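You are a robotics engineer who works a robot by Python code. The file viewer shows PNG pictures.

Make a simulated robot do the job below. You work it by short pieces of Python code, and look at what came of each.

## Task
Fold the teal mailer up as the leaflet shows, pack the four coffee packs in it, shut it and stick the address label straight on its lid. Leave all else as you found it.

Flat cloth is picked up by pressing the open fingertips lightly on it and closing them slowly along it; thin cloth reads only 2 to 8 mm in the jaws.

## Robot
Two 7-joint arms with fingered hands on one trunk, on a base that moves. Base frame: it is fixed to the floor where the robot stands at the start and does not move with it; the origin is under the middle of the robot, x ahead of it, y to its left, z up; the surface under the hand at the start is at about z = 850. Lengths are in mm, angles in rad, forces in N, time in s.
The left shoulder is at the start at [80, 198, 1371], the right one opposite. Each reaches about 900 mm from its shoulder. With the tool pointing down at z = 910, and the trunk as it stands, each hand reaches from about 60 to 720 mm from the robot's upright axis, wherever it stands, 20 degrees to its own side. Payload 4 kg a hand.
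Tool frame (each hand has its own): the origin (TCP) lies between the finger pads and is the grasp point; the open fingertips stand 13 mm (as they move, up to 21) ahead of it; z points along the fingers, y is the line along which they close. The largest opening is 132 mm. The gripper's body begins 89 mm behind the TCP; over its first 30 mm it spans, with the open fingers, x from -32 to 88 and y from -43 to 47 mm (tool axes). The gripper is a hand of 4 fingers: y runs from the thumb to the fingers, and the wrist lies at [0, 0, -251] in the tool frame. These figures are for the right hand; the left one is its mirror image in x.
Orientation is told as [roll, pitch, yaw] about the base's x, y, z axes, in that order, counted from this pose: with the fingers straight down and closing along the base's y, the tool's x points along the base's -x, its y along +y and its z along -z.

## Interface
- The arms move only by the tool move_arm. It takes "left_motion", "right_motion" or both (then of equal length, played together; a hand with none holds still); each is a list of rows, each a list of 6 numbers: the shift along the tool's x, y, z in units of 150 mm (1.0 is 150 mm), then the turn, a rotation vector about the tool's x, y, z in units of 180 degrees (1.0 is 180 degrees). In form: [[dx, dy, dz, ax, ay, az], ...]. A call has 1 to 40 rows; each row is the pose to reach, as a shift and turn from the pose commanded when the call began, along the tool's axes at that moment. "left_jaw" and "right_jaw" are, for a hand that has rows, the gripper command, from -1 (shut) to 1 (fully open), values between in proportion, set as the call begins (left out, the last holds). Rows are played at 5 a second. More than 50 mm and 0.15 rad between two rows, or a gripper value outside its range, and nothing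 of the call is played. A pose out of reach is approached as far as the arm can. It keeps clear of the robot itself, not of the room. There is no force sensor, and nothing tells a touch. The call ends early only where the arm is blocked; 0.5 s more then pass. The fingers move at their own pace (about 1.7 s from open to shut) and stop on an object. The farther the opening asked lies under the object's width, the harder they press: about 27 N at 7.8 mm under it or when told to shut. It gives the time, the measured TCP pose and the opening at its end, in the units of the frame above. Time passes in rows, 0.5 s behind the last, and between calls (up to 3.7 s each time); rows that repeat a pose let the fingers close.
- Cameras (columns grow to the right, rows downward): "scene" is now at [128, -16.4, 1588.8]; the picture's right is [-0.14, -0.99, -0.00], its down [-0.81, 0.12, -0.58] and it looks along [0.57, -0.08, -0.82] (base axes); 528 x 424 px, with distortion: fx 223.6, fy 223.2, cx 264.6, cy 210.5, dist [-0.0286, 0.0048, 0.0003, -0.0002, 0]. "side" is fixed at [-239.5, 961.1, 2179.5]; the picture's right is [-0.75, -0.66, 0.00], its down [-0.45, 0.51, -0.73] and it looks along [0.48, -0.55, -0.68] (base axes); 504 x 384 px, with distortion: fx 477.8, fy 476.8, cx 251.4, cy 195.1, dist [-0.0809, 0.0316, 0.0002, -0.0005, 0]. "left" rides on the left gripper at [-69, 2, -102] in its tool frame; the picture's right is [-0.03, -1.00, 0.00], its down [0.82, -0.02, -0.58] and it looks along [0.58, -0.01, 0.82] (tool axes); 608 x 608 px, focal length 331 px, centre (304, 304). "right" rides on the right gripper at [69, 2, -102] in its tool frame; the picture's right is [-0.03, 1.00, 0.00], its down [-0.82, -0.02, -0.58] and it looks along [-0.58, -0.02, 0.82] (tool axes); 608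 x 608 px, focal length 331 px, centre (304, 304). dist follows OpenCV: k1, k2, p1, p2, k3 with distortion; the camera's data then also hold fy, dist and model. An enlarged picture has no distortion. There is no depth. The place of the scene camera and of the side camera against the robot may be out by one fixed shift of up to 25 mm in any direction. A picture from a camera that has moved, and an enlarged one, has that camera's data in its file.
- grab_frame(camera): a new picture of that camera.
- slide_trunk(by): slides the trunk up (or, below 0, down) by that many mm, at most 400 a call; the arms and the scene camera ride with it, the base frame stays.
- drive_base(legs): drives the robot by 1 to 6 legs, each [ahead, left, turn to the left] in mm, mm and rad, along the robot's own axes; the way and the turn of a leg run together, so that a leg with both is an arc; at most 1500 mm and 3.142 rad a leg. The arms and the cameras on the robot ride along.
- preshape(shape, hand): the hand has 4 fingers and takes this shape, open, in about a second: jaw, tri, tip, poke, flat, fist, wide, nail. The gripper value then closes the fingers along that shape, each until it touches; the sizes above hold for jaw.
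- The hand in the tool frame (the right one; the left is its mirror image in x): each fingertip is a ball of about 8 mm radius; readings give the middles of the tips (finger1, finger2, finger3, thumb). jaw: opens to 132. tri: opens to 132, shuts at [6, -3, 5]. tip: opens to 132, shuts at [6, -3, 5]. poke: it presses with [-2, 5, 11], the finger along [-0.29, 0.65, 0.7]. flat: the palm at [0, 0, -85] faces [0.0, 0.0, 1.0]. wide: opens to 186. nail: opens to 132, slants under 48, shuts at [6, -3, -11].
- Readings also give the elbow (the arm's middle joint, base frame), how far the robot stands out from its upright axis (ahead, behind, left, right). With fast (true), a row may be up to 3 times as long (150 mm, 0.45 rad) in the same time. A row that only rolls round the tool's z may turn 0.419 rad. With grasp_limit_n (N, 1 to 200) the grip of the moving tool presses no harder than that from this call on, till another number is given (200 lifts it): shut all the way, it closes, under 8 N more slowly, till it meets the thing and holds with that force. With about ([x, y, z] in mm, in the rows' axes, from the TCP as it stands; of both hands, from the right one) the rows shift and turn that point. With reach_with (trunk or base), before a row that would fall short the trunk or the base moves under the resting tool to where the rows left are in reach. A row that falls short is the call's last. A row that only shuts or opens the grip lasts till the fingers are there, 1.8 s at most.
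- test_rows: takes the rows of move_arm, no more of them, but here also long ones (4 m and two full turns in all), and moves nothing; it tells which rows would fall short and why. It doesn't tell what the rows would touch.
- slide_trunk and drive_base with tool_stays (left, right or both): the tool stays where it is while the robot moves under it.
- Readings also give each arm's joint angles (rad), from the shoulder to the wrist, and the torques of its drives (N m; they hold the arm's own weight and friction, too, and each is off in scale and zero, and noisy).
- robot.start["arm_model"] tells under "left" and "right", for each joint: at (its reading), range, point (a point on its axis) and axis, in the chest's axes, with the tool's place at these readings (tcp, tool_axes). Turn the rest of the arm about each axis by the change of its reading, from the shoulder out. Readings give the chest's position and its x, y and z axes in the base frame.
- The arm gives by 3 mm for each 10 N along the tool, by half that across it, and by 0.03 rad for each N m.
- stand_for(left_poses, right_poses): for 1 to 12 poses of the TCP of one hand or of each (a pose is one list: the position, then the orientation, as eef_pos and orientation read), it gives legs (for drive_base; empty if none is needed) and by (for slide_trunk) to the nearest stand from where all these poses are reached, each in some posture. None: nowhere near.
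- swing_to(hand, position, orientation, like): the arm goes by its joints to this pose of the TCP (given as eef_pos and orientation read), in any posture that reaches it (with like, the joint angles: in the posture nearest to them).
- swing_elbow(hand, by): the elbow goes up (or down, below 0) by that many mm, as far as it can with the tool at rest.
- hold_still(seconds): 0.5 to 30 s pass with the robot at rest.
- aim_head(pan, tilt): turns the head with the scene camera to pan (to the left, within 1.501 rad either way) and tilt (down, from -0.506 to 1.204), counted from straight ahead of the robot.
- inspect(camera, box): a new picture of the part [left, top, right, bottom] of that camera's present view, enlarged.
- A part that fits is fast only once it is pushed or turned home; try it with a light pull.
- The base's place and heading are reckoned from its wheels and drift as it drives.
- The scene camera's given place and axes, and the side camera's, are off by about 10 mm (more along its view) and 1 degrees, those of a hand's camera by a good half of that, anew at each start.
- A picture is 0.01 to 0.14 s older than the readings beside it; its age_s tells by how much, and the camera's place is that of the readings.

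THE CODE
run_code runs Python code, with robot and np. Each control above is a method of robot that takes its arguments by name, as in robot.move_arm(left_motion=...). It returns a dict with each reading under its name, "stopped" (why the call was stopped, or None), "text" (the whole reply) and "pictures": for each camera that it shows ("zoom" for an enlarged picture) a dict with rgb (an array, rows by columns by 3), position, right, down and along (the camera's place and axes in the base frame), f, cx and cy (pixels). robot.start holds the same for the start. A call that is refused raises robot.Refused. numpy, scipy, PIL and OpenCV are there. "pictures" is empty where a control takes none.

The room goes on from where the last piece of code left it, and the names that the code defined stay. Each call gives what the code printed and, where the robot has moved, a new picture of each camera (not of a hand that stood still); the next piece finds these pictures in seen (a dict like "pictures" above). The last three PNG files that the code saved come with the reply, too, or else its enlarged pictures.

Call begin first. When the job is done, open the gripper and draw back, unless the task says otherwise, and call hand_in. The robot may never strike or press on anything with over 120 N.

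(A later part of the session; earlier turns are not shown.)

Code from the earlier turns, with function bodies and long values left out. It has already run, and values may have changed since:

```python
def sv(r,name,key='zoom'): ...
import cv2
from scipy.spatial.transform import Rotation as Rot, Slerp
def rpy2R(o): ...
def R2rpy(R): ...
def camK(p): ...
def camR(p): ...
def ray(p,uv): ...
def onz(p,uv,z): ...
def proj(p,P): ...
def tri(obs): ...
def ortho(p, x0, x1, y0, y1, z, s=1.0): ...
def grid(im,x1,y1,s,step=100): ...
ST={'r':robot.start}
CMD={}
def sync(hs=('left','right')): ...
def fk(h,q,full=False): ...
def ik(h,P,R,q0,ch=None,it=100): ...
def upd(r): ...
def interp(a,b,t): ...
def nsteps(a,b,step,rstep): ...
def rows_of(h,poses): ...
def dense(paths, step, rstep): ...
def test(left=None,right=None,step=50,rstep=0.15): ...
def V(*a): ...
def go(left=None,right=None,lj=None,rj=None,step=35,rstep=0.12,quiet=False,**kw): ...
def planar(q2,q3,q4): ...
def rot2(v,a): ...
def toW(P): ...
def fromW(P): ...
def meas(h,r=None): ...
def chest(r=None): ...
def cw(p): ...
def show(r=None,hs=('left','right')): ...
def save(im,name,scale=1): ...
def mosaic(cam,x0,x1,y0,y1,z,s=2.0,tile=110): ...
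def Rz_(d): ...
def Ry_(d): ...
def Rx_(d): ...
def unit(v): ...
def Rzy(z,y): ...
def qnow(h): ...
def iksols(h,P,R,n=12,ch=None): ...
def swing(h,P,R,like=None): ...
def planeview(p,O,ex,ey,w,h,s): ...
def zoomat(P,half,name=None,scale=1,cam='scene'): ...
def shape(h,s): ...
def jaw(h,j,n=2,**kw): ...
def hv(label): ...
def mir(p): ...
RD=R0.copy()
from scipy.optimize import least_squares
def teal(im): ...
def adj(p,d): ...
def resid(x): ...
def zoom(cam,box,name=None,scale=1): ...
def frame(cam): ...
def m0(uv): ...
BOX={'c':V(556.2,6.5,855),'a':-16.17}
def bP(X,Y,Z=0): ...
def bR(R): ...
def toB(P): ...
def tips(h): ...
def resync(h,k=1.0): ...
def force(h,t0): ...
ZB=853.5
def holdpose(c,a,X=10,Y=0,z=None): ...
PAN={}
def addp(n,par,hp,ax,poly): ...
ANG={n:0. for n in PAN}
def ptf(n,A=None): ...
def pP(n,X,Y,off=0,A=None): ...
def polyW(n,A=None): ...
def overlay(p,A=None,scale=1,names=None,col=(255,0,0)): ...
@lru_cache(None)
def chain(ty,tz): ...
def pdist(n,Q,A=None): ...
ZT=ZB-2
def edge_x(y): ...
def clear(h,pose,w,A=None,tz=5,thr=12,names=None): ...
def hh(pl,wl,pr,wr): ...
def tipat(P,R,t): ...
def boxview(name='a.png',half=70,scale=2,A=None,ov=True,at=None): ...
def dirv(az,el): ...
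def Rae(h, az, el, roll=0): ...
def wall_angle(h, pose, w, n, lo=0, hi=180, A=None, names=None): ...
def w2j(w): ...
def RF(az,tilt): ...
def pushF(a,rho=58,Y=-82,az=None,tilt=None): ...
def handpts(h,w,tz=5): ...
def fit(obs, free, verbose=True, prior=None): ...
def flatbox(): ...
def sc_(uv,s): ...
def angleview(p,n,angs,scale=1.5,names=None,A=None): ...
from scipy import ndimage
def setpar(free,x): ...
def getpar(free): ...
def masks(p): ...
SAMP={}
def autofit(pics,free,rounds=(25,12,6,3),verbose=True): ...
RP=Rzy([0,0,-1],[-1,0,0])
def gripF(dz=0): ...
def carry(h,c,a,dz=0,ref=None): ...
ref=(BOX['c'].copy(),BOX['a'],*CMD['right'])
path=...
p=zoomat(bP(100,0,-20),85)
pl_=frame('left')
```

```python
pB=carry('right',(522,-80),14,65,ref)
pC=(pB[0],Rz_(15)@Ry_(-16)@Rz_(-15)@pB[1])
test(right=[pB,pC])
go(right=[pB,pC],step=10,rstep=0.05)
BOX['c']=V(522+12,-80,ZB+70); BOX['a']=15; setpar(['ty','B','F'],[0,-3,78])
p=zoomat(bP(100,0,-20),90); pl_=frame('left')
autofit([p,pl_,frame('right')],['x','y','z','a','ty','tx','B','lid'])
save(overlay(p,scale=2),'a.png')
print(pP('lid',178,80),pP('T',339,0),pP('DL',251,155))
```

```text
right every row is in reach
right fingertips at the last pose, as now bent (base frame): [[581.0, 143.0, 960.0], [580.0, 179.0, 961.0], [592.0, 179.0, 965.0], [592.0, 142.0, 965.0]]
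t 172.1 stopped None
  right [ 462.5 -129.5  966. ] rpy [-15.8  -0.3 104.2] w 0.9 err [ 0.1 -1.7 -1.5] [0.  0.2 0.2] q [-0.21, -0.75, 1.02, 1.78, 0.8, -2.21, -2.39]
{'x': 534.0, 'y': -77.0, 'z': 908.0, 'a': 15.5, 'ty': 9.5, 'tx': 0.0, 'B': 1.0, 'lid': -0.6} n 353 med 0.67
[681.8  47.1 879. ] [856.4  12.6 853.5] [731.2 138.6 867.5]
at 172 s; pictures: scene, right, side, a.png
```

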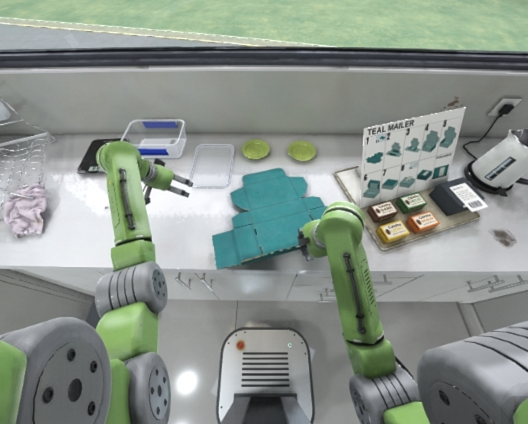

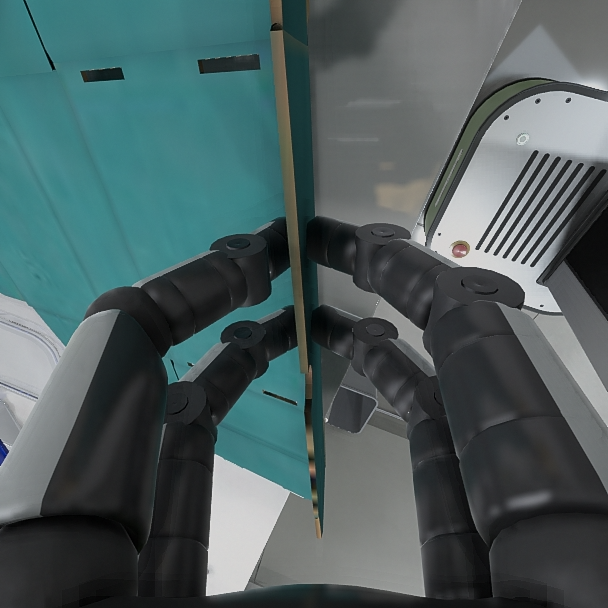

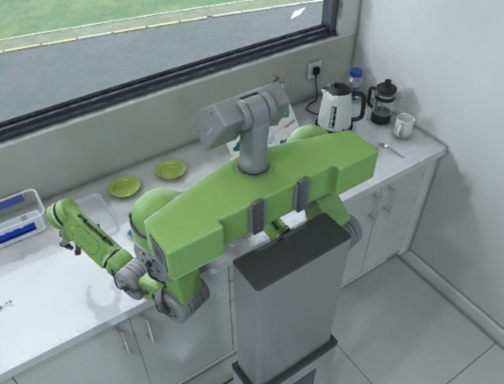

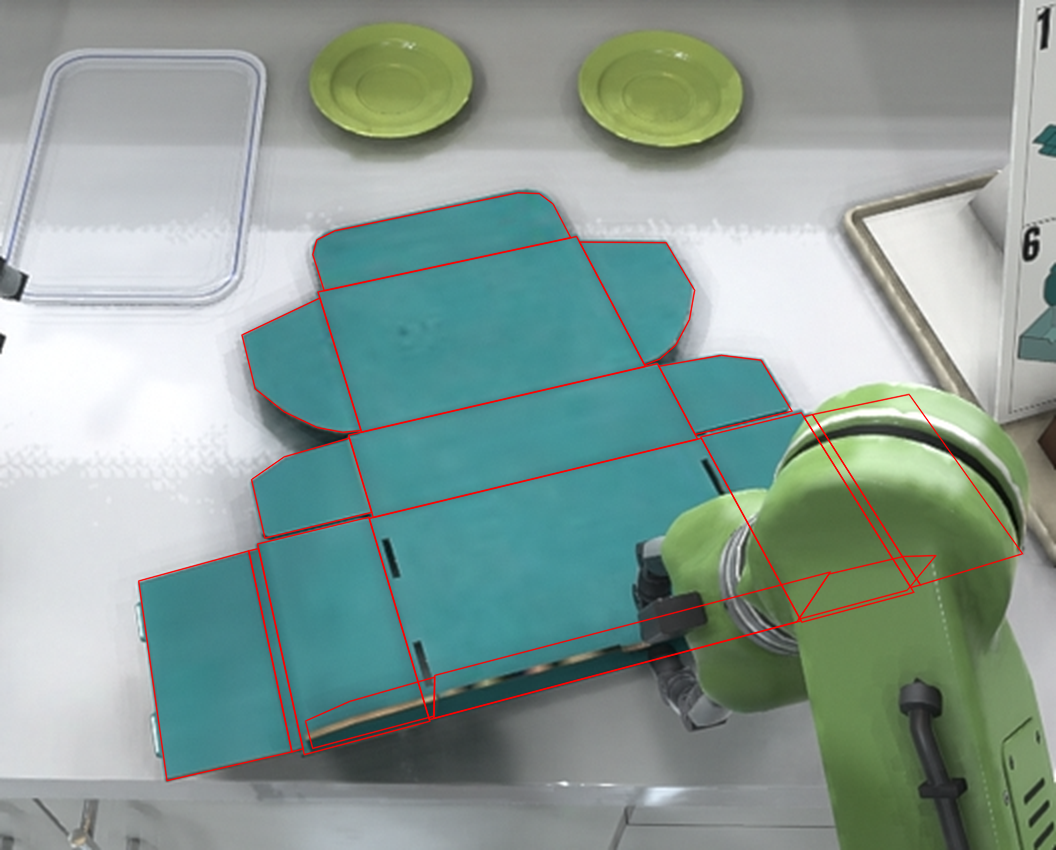

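```python
pD=(pB[0]+V(0,0,22),Rz_(15)@Ry_(3)@Rz_(-15)@pB[1])
test(right=[pB,pD]); go(right=[pB,pD],step=10,rstep=0.05)
BOX['c']+=V(-12,0,14); setpar(['ty','B'],[13,3])
p=zoomat(bP(100,0,-20),90); 
autofit([p,frame('left'),frame('right')],['x','y','z','a','ty','B'])
save(overlay(p,scale=2),'a.png')
print(pP('lid',160,80),pP('lid',196,80),pP('T',339,0),pP('DL',251,155))
WB=76
def RB(roll,pitch=10,yaw=0):
    # left hand pointing to -Y, fingers 1,2 beneath the lid; rolled with the lid about Y
    return bR(Ry_(-roll)@Rz_(yaw)@Rzy(dirv(-90,pitch),[0,0,-1]))
def underB(Y,z,X=178,pitch=12):
    P=bP(X*np.cos(np.radians(BOX['ty'])),Y,0); P[2]=z
    return tipat(P,RB(0,pitch),(0,WB/2+8,5))
for Y,z in ((185,ZT+19),(138,ZT+19),(138,ZT+45),(85,ZT+45)):
    q=underB(Y,z); print(q[0],clear('left',q,WB),iksols('left',*q))
```

```text
right every row is in reach
right fingertips at the last pose, as now bent (base frame): [[579.0, 143.0, 984.0], [579.0, 179.0, 985.0], [591.0, 179.0, 984.0], [591.0, 142.0, 984.0]]
t 174.9 stopped None
  right [ 462.1 -127.9  988.1] rpy [  3.1   0.2 104. ] w 0.9 err [-0.4 -0.1 -1.4] [-0.2  0.   0. ] q [-0.22, -0.68, 1.48, 1.16, 1.13, -2.68, -2.03]
{'x': 520.6, 'y': -79.3, 'z': 925.2, 'a': 15.4, 'ty': 13.8, 'B': 2.6} n 424 med 0.53
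[649.6  39.4 889.9] [683.6  48.8 882.6] [839.9   9.  853.5] [715.5 135.5 871.5]
[639.2 140.6 916.5] {'table': (1.7, -12)} [[0.4, 0.68, -0.41, 0.98, -2.47, 1.99, -2.57], [0.4, 0.37, 0.55, 0.13, 1.94, -1.92, 1.66]]
[651.7  95.3 916.5] {'DL': (3.0, 4), 'table': (1.7, -12)} [[0.3, 0.67, -0.42, 1.02, -2.37, 1.86, -2.47], [0.3, 0.33, 0.55, 0.2, 1.94, -1.81, 1.65]]
[651.7  95.3 942.5] {'DL': (-3.8, -12)} [[0.3, 0.62, -0.42, 1.18, -2.39, 1.9, -2.37], [0.3, 0.22, 0.71, 0.25, 1.94, -1.84, 1.76]]
[665.8  44.2 942.5] {'B': (9.2, -12), 'lid': (-7.1, -3), 'BL': (11.3, -48), 'DL': (-10.7, -24)} [[0.18, 0.6, -0.37, 1.15, -2.3, 1.74, -2.28], [0.18, 0.23, 0.67, 0.3, 1.92, -1.7, 1.73]]
at 175 s; pictures: scene, right, side, a.png
```

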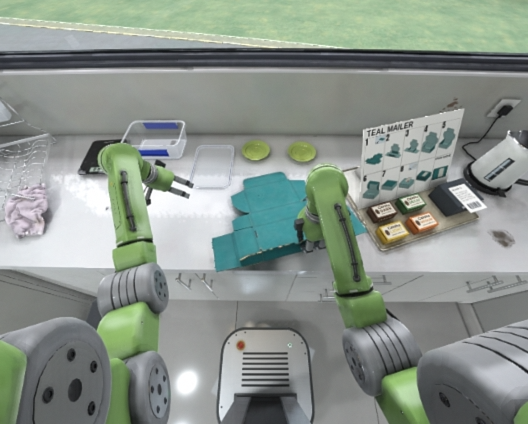

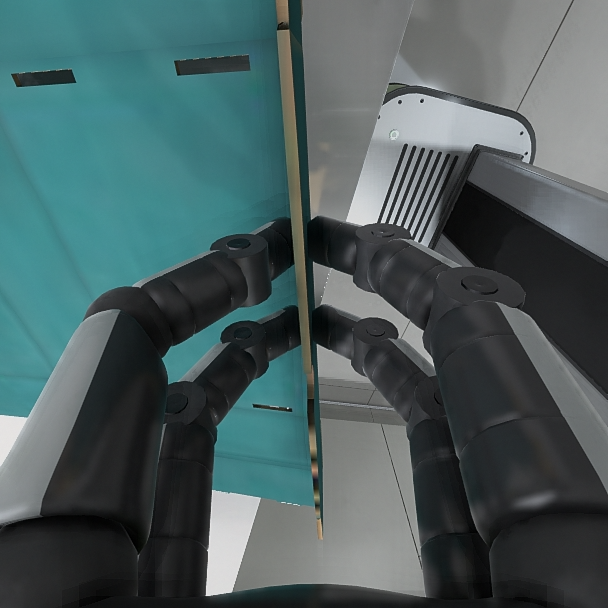

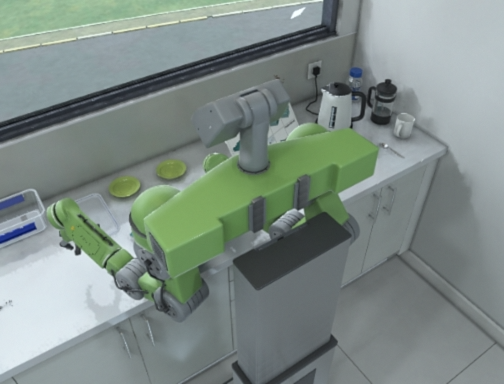

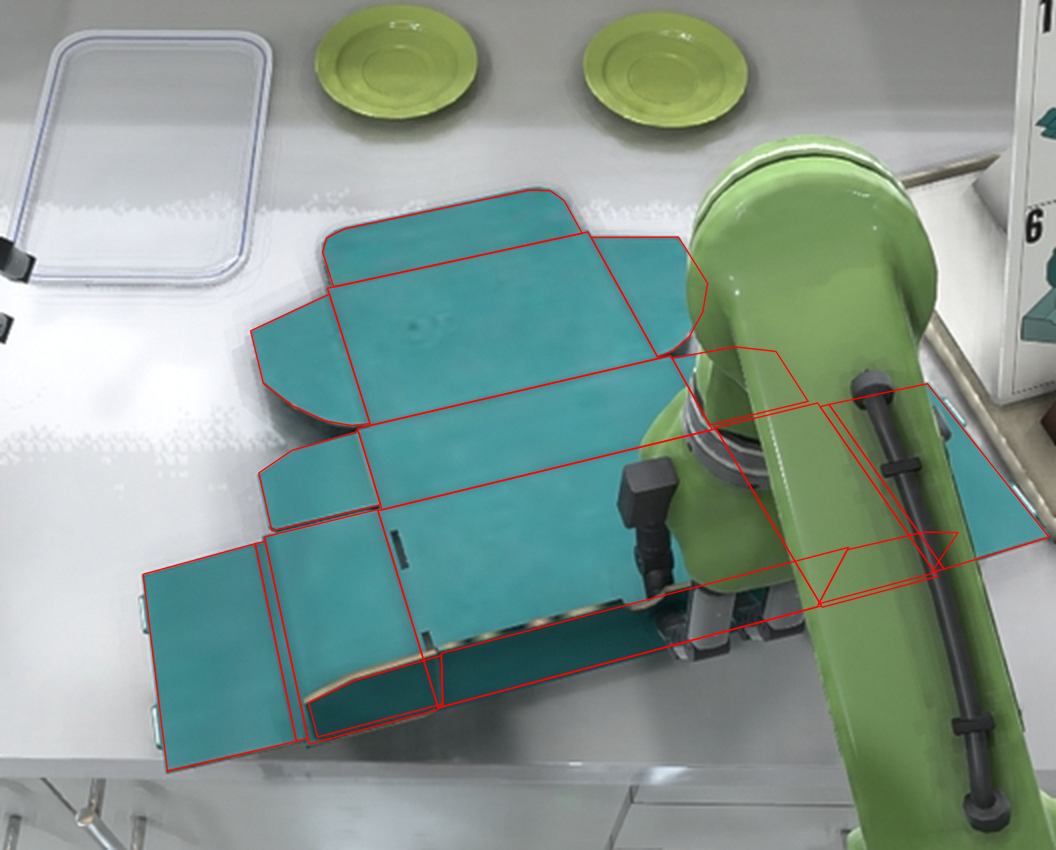

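```python
def fkW(h,q):
    c,C=chest(); P,R=fk(h,q); return C@P+c,C@R
def jpath(h,pose,like=None,n=12,lift=0):
    q0=qnow(h); q1,e=ik(h,*pose,q0 if like is None else like)
    assert e<3e-3,('no ik',e,q1)
    a0=fkW(h,q0); a1=fkW(h,q1); out=[]
    for t in np.linspace(0,1,n+1)[1:]:
        P,R=fkW(h,q0+(q1-q0)*t)
        out.append((CMD[h][0]*(1-t)+pose[0]*t+V(0,0,lift*np.sin(np.pi*t)),R))
    out[-1]=pose
    return out
def pathclear(h,path,w,A=None,thr=25,names=None):
    best={}
    for q in dense({h:path},8,0.05)[h]:
        for k,v in clear(h,q,w,A,thr=thr,names=names).items():
            if k not in best or v<best[k]: best[k]=v
    return best
p1=underB(200,ZT+80,pitch=22); p2=underB(185,ZT+17,pitch=22)
path=jpath('left',p1,like=[0.4,0.37,0.55,0.13,1.94,-1.92,1.66],lift=30)
print(pathclear('left',path,WB)); test(left=path+[p2])
print(clear('left',underB(136,ZT+17,pitch=22),WB))
```

```text
{}
left left hand would fall short: row 10, 11, 12, 13 (row 10: joint 7 at its end (1 is at the shoulder); short by 4.0 mm and 1.606 rad; another posture of the arm reaches the last pose; with reach_with the robot looks for a place from which the rows are in reach)
left fingertips at the last pose, as now bent (base frame): [[843.0, 379.0, 872.0], [807.0, 379.0, 872.0], [807.0, 347.0, 952.0], [844.0, 347.0, 952.0]]
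{'DL': (4.9, 4), 'table': (3.2, -12)}
at 175 s; pictures: scene, side
```

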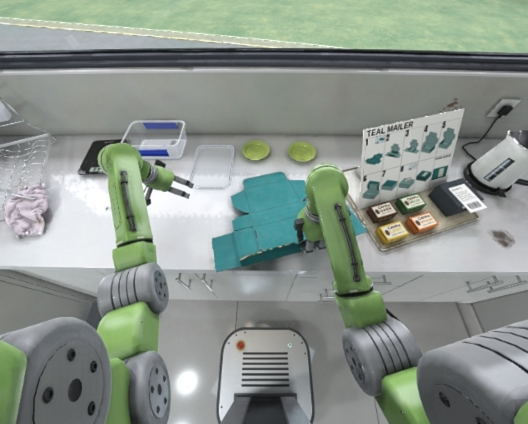

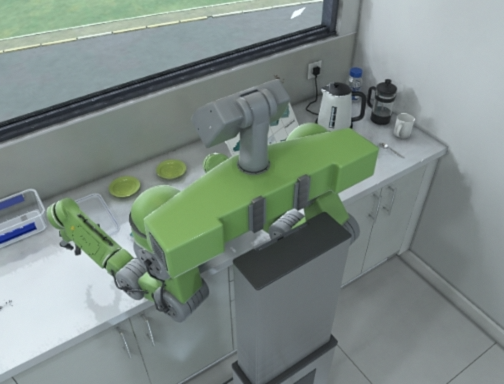

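```python
def track(h,path,q=None,pr=True):
    q=qnow(h) if q is None else q; out=[]
    prev=CMD[h]
    for w in path:
        n=max(1,int(np.ceil(nsteps(prev,w,40,0.25))))
        for k in range(n): q,e=ik(h,*interp(prev,w,(k+1)/n),q,it=40)
        prev=w; out.append(q)
        if pr: print(np.round(q,2).tolist(),round(e,3))
    return out
print(ST['r']['left_joint angles'],meas('left'),fkW('left',qnow('left')))
track('left',path+[p2]);
```

```text
[0.325, -0.113, 1.134, 0.855, 0.853, -1.848, -1.625] (array([668.6, 302.4, 986.6]), array([[ 0.9, -0.3,  0.4],
       [-0.3, -0.9, -0.1],
       [ 0.4,  0. , -0.9]])) (array([668.7, 303.9, 987.4]), array([[ 0.9, -0.3,  0.4],
       [-0.3, -0.9, -0.1],
       [ 0.4,  0. , -0.9]]))
[0.33, -0.11, 1.2, 0.76, 0.95, -1.89, -1.31] 0.0
[0.35, -0.1, 1.26, 0.66, 1.04, -1.92, -1.0] 0.0
[0.36, -0.08, 1.31, 0.56, 1.13, -1.94, -0.69] 0.0
[0.37, -0.06, 1.36, 0.45, 1.21, -1.95, -0.4] 0.0
[0.38, -0.04, 1.4, 0.33, 1.28, -1.95, -0.11] 0.0
[0.38, -0.02, 1.42, 0.22, 1.35, -1.94, 0.17] 0.0
[0.39, 0.01, 1.44, 0.11, 1.41, -1.92, 0.44] 0.0
[0.39, 0.03, 1.41, 0.07, 1.49, -1.92, 0.73] 0.0
[0.4, 0.03, 1.35, 0.07, 1.57, -1.93, 1.02] 0.0
[0.39, 0.04, 1.29, 0.07, 1.64, -1.93, 1.32] 0.0
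[0.39, 0.05, 1.23, 0.07, 1.71, -1.92, 1.6] 0.0
[0.39, 0.06, 1.16, 0.07, 1.78, -1.91, 1.88] 0.0
[0.35, 0.21, 0.86, 0.08, 1.74, -1.79, 1.7] 0.0
at 175 s; pictures: none, as the robot has not moved
```

```python
def rows_of(h,poses):
    P0,Rc=CMD[h]; out=[]; prev=np.zeros(3)
    for P,R in poses:
        v=Rot.from_matrix(Rc.T@R).as_rotvec(); a=np.linalg.norm(v)
        if a>1e-6:
            alt=v*(1-2*np.pi/a)
            if np.linalg.norm(alt-prev)<np.linalg.norm(v-prev): v=alt
        prev=v; out.append(list(map(float,np.r_[Rc.T@(P-P0)/150,v/np.pi])))
    return out
def go(left=None,right=None,lj=None,rj=None,step=35,rstep=0.12,quiet=False,**kw):
    paths={}
    for h,w in (('left',left),('right',right)):
        if w is not None: paths[h]=[w] if isinstance(w,tuple) else list(w)
    L=max(len(v) for v in paths.values())
    for h in paths: paths[h]=paths[h]+[paths[h][-1]]*(L-len(paths[h]))
    d=dense(paths,step,rstep); N=len(next(iter(d.values()))); s=0
    while s<N:
        n=min(40,N-s)
        for h in d:
            big=[i for i,row in enumerate(rows_of(h,d[h][s:s+n])) if np.linalg.norm(row[3:])>0.8]
            if big: n=max(1,big[0])
        a=dict(kw)
        for h in d:
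            a[h+'_motion']=rows_of(h,d[h][s:s+n])
            j=lj if h=='left' else rj
            if j is not None: a[h+'_jaw']=float(j)
        r=upd(robot.move_arm(**a))
        for h in d: CMD[h]=d[h][s+n-1]
        short=[l for l in r['text'].split('\n') if 'out of reach' in l or 'short' in l]
        if r['stopped'] or short:
            show(r,list(d)); sync(list(d))
            raise RuntimeError('STOPPED %s %s'%(r['stopped'],short))
        s+=n
    if not quiet: show(r,list(d))
    return r
def test(left=None,right=None):
    ok=True
    for h,w in (('left',left),('right',right)):
        if w is None: continue
        w=[w] if isinstance(w,tuple) else list(w)
        r=robot.test_rows(**{h+'_motion':rows_of(h,[(np.array(P,float),R) for P,R in w])})
        t=[l for l in r['text'].split('\n') if 'fingertips' not in l]
        if 'every row is in reach' not in r['text']: ok=False; print(h,t)
    return ok
assert test(left=path+[p2])
go(left=path,lj=w2j(WB)); resync('left',0.9)
go(left=p1,quiet=True); resync('left',0.5)
go(left=(p2[0]+V(0,0,6),p2[1]),step=12); print(tips('left'))
save(overlay(frame('left'),scale=1.5),'b.png')
```

```text
t 183.7 stopped None
  left [636.2 148.2 976.3] rpy [-67.8   0.3  15.4] w 75.4 err [-1.1  0.8  0.3] [ 0.1  0.4 -0.1] q [0.39, -0.01, 1.28, 0.12, 1.82, -1.98, 2.0]
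t 185.7 stopped None
  left [641.6 131.4 919.5] rpy [-68.2  -0.1  15.2] w 75.4 err [ 0.3 -1.5  0.5] [-0.2 -0.1 -0.3] q [0.35, 0.07, 1.03, 0.2, 1.78, -1.88, 1.88]
[[656.4 147.5 874.4]
 [621.2 139.1 875.1]
 [630.1 105.3 960.3]
 [665.  115.2 960.1]]
at 186 s; pictures: scene, left, side, b.png
```

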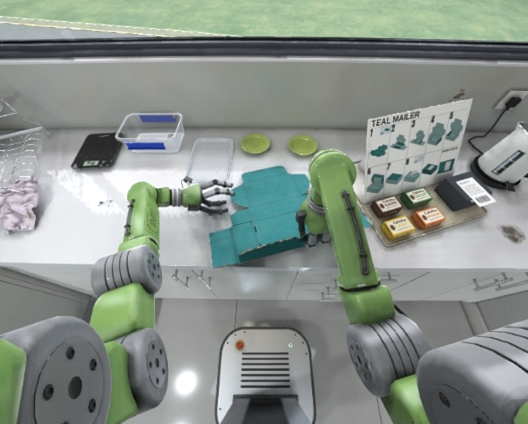

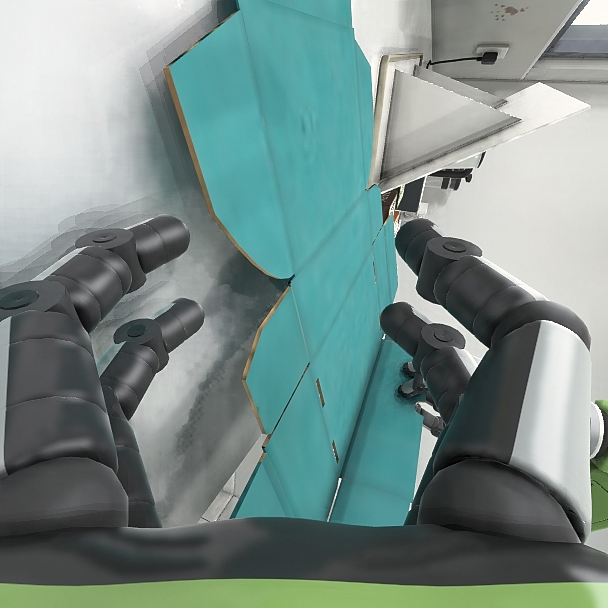

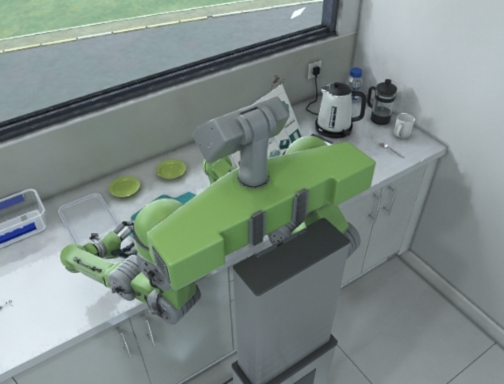

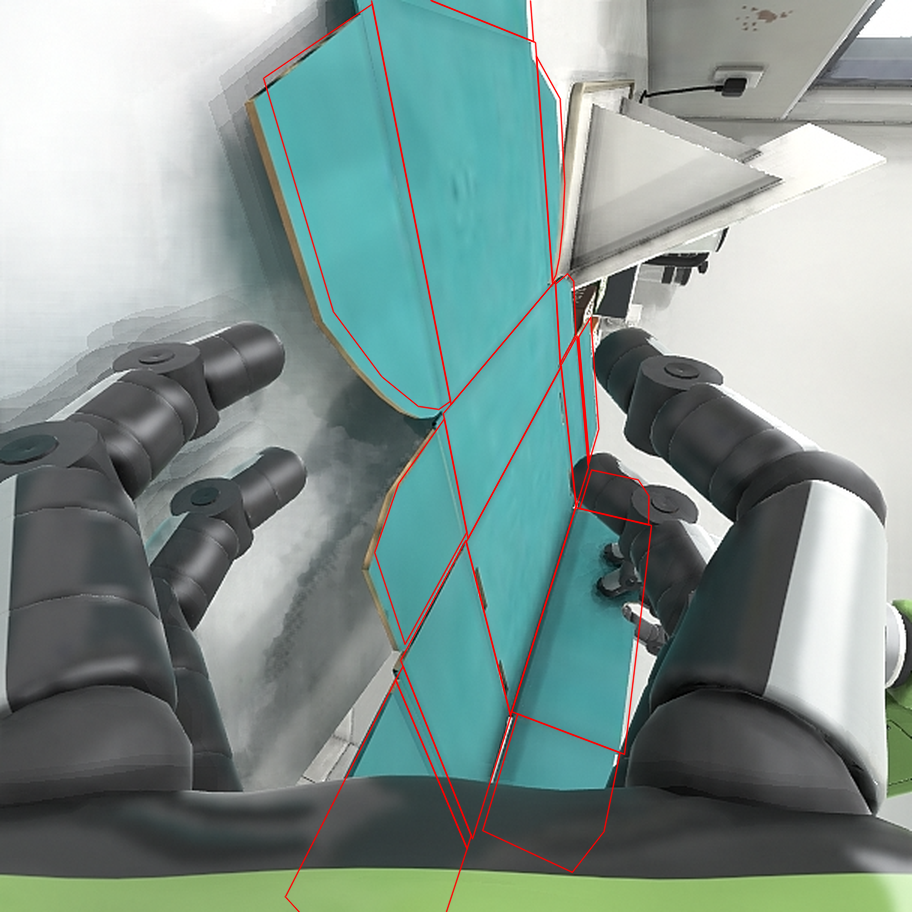

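```python
print(chest()[0])
pl_=frame('left'); p=zoomat(bP(100,0,-20),90); autofit([p,pl_,frame('right')],['x','y','z','a','ty','B','tx'])
print(pP('DL',190,150),pP('DL',154,120))
p2=underB(185,ZT+16.5,X=172,pitch=24); p3=underB(133,ZT+16.5,X=172,pitch=24); p4=underB(128,ZT+45,X=172,pitch=18)
print(clear('left',p3,WB))
go(left=[p2,p3],step=6); print(tips('left'))
save(frame('left')['rgb'],'a.png')
go(left=p4,step=6)
```

```text
[  70.2   -2.7 1343.1]
{'x': 519.6, 'y': -78.2, 'z': 923.5, 'a': 15.7, 'ty': 13.5, 'B': 2.3, 'tx': 0.4} n 556 med 0.85
[657.5 116.7 883.7] [631.7  78.2 890.8]
{'DL': (6.3, 4), 'table': (3.4, -12)}
t 188.3 stopped None
  left [650.4  78.9 914.1] rpy [-66.3   0.1  15.8] w 75.4 err [ 1.9 -2.6  2. ] [-0.3 -0.   0.1] q [0.23, 0.0, 1.06, 0.25, 1.7, -1.73, 1.88]
[[664.5  96.6 869.4]
 [629.4  87.8 870.2]
 [639.6  51.4 954.1]
 [674.3  61.6 953.9]]
t 189.8 stopped None
  left [649.7  81.2 942.6] rpy [-72.2  -0.2  15.4] w 76.3 err [ 1.2 -0.   0.8] [-0.2 -0.3 -0.3] q [0.26, -0.0, 1.09, 0.24, 1.83, -1.79, 1.9]
at 190 s; pictures: scene, left, side, a.png
```

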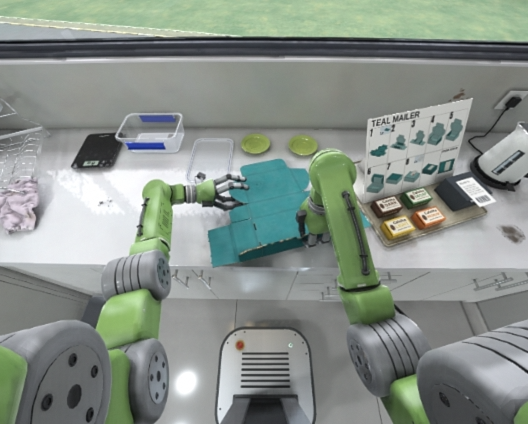

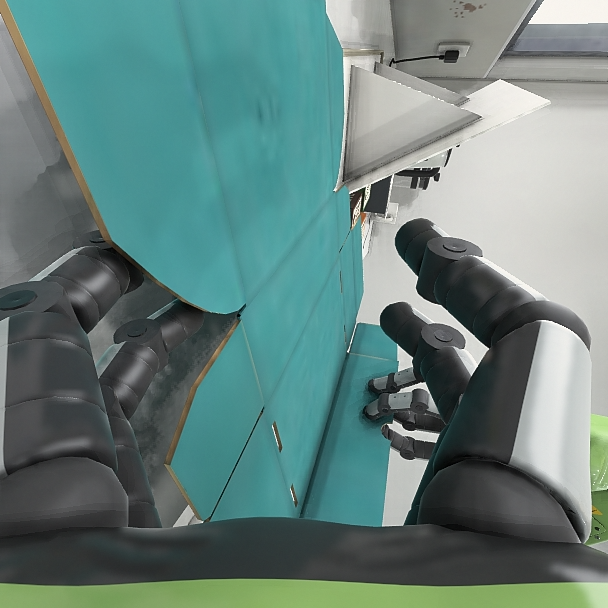

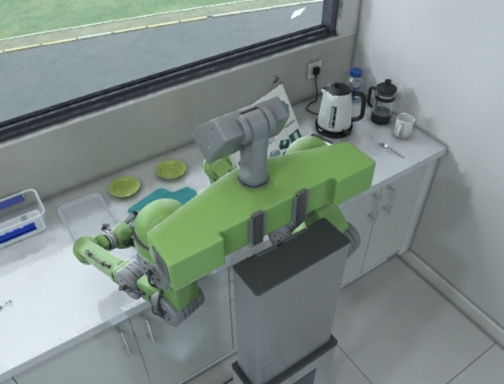

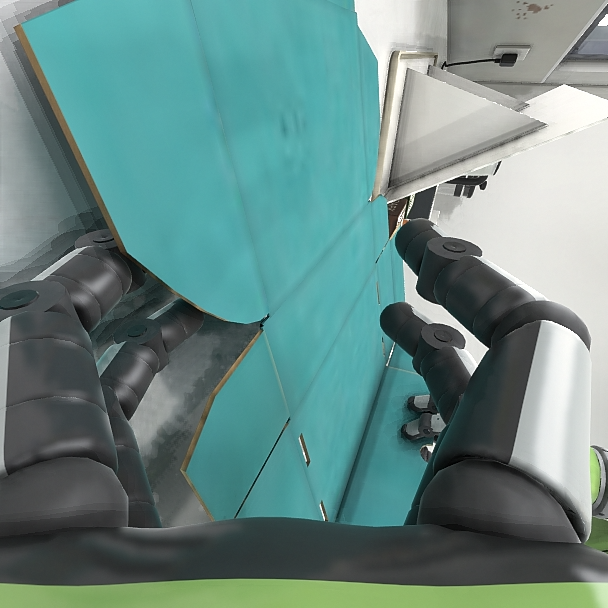

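```python
p5=underB(125,ZT+45,X=174,pitch=8); p6=underB(84,ZT+45,X=176,pitch=8)
go(left=[p5,p6],step=6)
g0=carry('right',(522,-80),14,0,ref)
g1=(g0[0]+bR(np.eye(3))@V(-6,0,0.5),Rz_(15)@Ry_(-8)@Rz_(-15)@g0[1])
go(right=g1,step=8,rstep=0.04)
jaw('right',w2j(40),n=4,grasp_limit_n=200)
BOX['c']=V(522,-80,ZB+14); setpar(['ty','B','F'],[-11,-2,90])
pl_=frame('left'); p=zoomat(bP(100,0,0),90); autofit([p,pl_,frame('right')],['x','y','z','a','ty','B','tx','lid'])
save(overlay(p,scale=2),'a.png')
```

```text
t 192.1 stopped None
  left [662.3  45.8 943.3] rpy [-82.3  -0.2  15.8] w 75.8 err [ 0.3 -1.9  0.6] [-0.2 -0.2  0.1] q [0.2, 0.11, 0.9, 0.2, 2.01, -1.75, 1.76]
t 194.8 stopped None
  right [ 457.3 -131.3  902.2] rpy [ -7.9   0.2 104.2] w 0.9 err [ 0.6 -1.9 -0.8] [-0.3  0.   0.2] q [-0.22, -0.75, 1.14, 1.54, 0.8, -2.24, -2.37]
{'x': 526.9, 'y': -77.4, 'z': 871.5, 'a': 15.8, 'ty': -14.2, 'B': 1.2, 'tx': 0.5, 'lid': 0.1} n 519 med 0.64
at 197 s; pictures: scene, right, left, side, a.png
```

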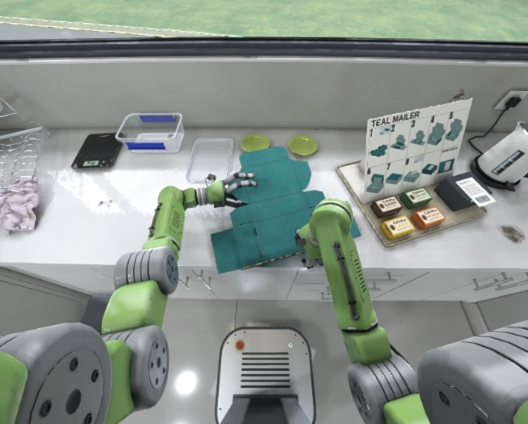

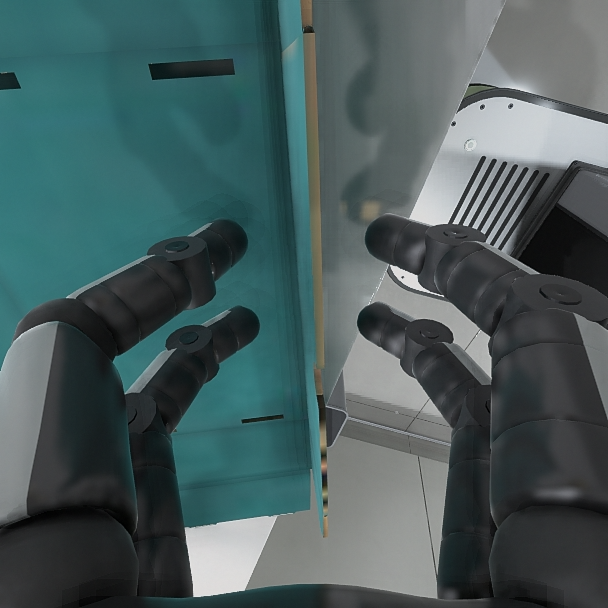

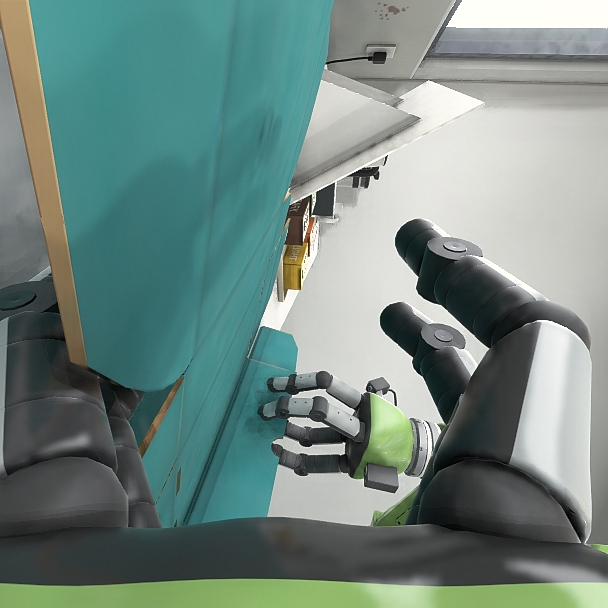

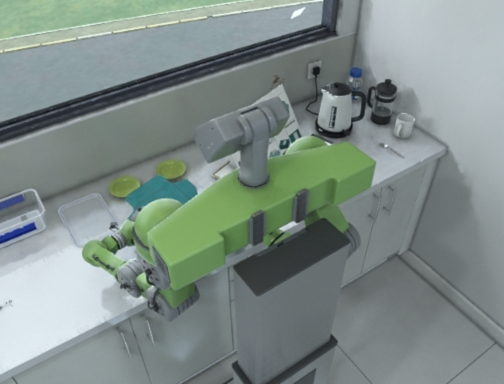

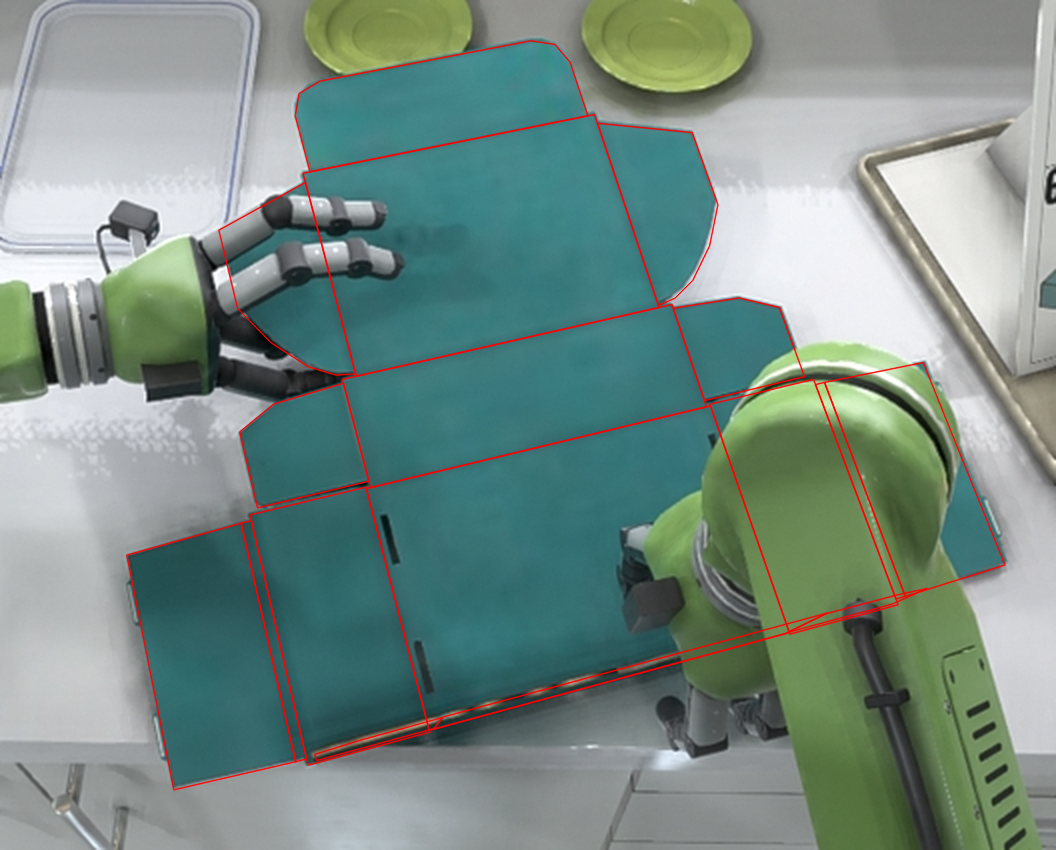

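```python
tilted=(BOX['c'].copy(),BOX['ty'])
BOX['c']=V(529,-77,ZB); flatbox(); ANG.update(B=28,lid=0,F=91)
holdB=(bP(8,-18,7),bR(RD))
up=(CMD['right'][0]+V(0,0,45),CMD['right'][1])
over=(bP(0,-18,100),bR(RD))
print(hh(CMD['left'],WB,holdB,70), test(right=[up,(bP(-35,-25,100),bR(Rz_(45)@RD)),over,holdB]))
go(right=[up,(bP(-35,-25,100),bR(Rz_(45)@RD)),over],quiet=True); jaw('right',w2j(70)); resync('right',0.8)
go(left=(CMD['left'][0]+V(0,0,-12),CMD['left'][1]),step=6,quiet=True)
go(right=(holdB[0]+V(0,0,35),holdB[1]),step=15,quiet=True)
go(right=holdB,step=5)
ANG['B']=25
pl_=frame('left'); p=zoomat(bP(100,0,0),90); autofit([p,pl_,frame('right')],['x','y','a','B','lid','DL'])
save(overlay(p,scale=2),'a.png'); print(toB(tips('left')))
```

```text
104.0 True
t 205.5 stopped None
  right [543.  -91.8 868. ] rpy [ 0.1 -0.4 15.9] w 69.9 err [1.4 0.4 7.5] [ 0.2 -0.4  0.1] q [-0.26, -0.37, 1.34, 0.71, 0.7, -2.06, -0.89]
{'x': 530.0, 'y': -78.6, 'a': 15.9, 'B': 27.2, 'lid': 1.3, 'DL': 4.0} n 366 med 0.98
[[179.9  84.6  32.1]
 [144.3  85.5  26.5]
 [143.5  72.6 123.1]
 [179.7  72.8 123.1]]
at 206 s; pictures: scene, right, left, side, a.png
```

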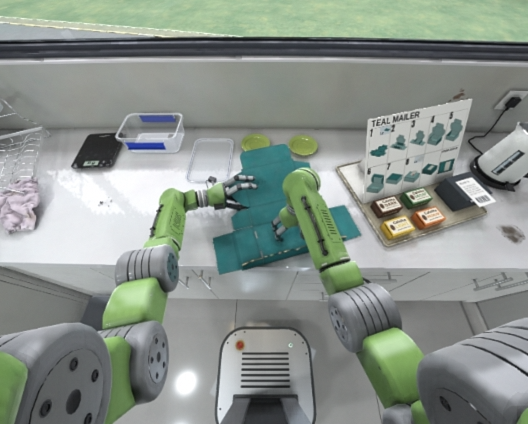

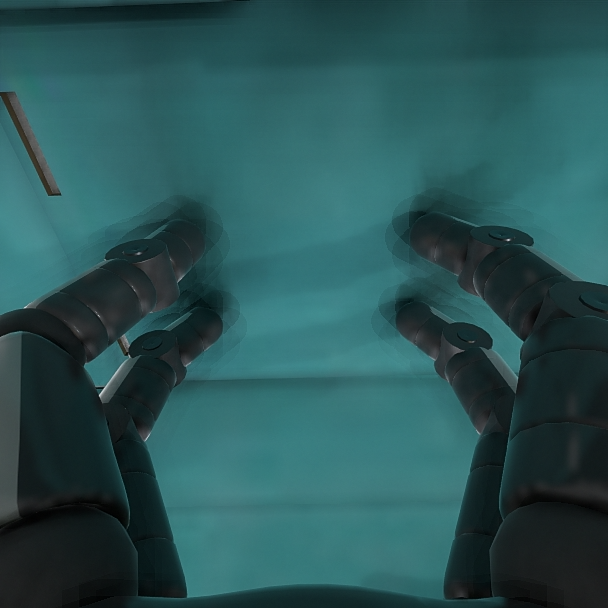

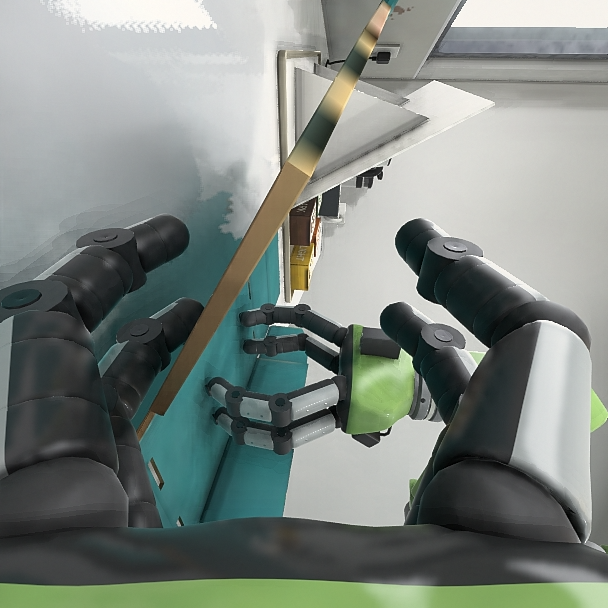

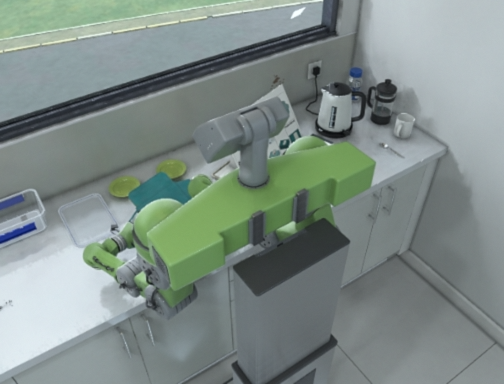

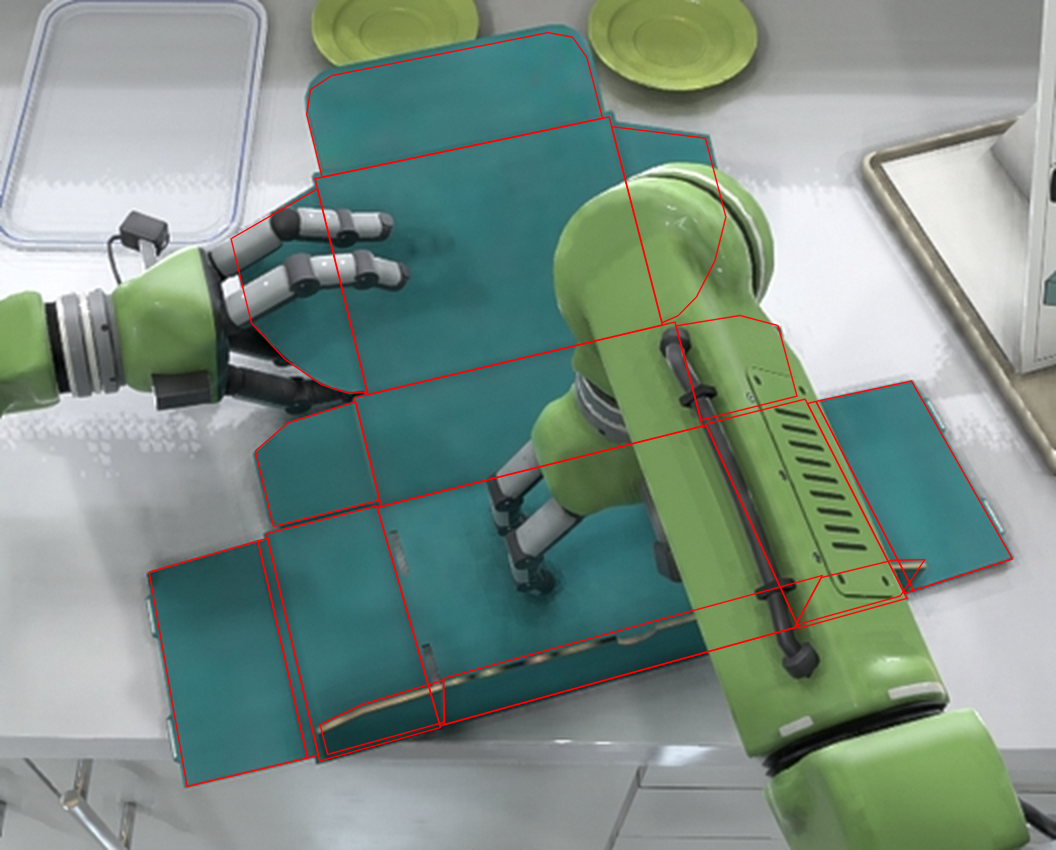

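```python
def pushB(a,X=152,Y=84,flex=6,roll=None,pitch=0,w=None):
    w=w or WB
    roll=a-3 if roll is None else roll
    return tipat(pP('lid',X,Y,-9,{'B':a,'lid':flex}),RB(roll,pitch),(18,w/2+8,5))
arcB=[pushB(a,X=np.interp(a,[28,50],[149,153]),pitch=np.interp(a,[28,45],[6,0]),roll=np.interp(a,[28,50,130],[15,47,125])) for a in (28,38,50,62,74)]
for q,a in zip(arcB,(28,38,50,62,74)): print(toB(q[0]),clear('left',q,WB,{'B':a,'lid':6}),hh(q,WB,holdB,70),clear('right',holdB,70,{'B':a,'lid':8},names=['B','lid','T','DR']))
assert test(left=arcB)
go(left=arcB,step=6,rstep=0.06); show()
ANG.update(B=74,lid=6,DL=0)
pl_=frame('left'); p=zoomat(bP(50,0,60),90); pr_=frame('right')
save(overlay(p,scale=2),'a.png'); save(overlay(pl_,scale=1.5),'b.png')
```

```text
[149.8  84.2  78.4] {'B': (4.1, 4), 'lid': (0.0, 4), 'BL': (4.9, -60), 'DL': (4.4, -78), 'table': (11.7, -48)} 89.9 {'table': (-4.0, 5)}
[132.3  87.   91.6] {'B': (5.5, 4), 'lid': (-0.0, 4), 'BL': (7.5, -60), 'DL': (4.9, 0)} 71.7 {'table': (-4.0, 5)}
[108.7  89.  102.2] {'B': (7.2, 4), 'lid': (0.0, 4), 'BL': (10.2, -66), 'DL': (5.2, 0)} 55.3 {'table': (-4.0, 5)}
[ 86.6  89.  107.9] {'B': (7.2, 4), 'lid': (-0.0, 4), 'BL': (10.2, -66), 'DL': (5.2, 0)} 47.0 {'table': (-4.0, 5)}
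[ 63.8  89.  109. ] {'B': (7.2, 4), 'lid': (-0.0, 4), 'BL': (10.2, -66), 'DL': (5.2, 0)} 44.9 {'table': (-4.0, 5)}
t 211.5 stopped None
  left [567.3  23.7 962.4] rpy [-89.9 -70.7  15.9] w 75.9 err [ 0.4 -0.7 -0.1] [ 0.1 -0.3  0.1] q [0.2, -0.33, 0.9, 0.79, 2.15, -1.8, 0.69]
t 211.5 stopped None
  left [567.3  23.7 962.4] rpy [-89.9 -70.7  15.9] w 75.9 err [ 0.4 -0.7 -0.1] [ 0.1 -0.3  0.1] q [0.2, -0.33, 0.9, 0.79, 2.15, -1.8, 0.69]
  right [542.8 -91.8 868. ] rpy [ 0.2 -0.2 16. ] w 69.7 err [1.2 0.3 7.5] [ 0.2 -0.2  0.2] q [-0.26, -0.36, 1.34, 0.7, 0.7, -2.06, -0.89]
at 212 s; pictures: scene, left, side, a.png, b.png
```

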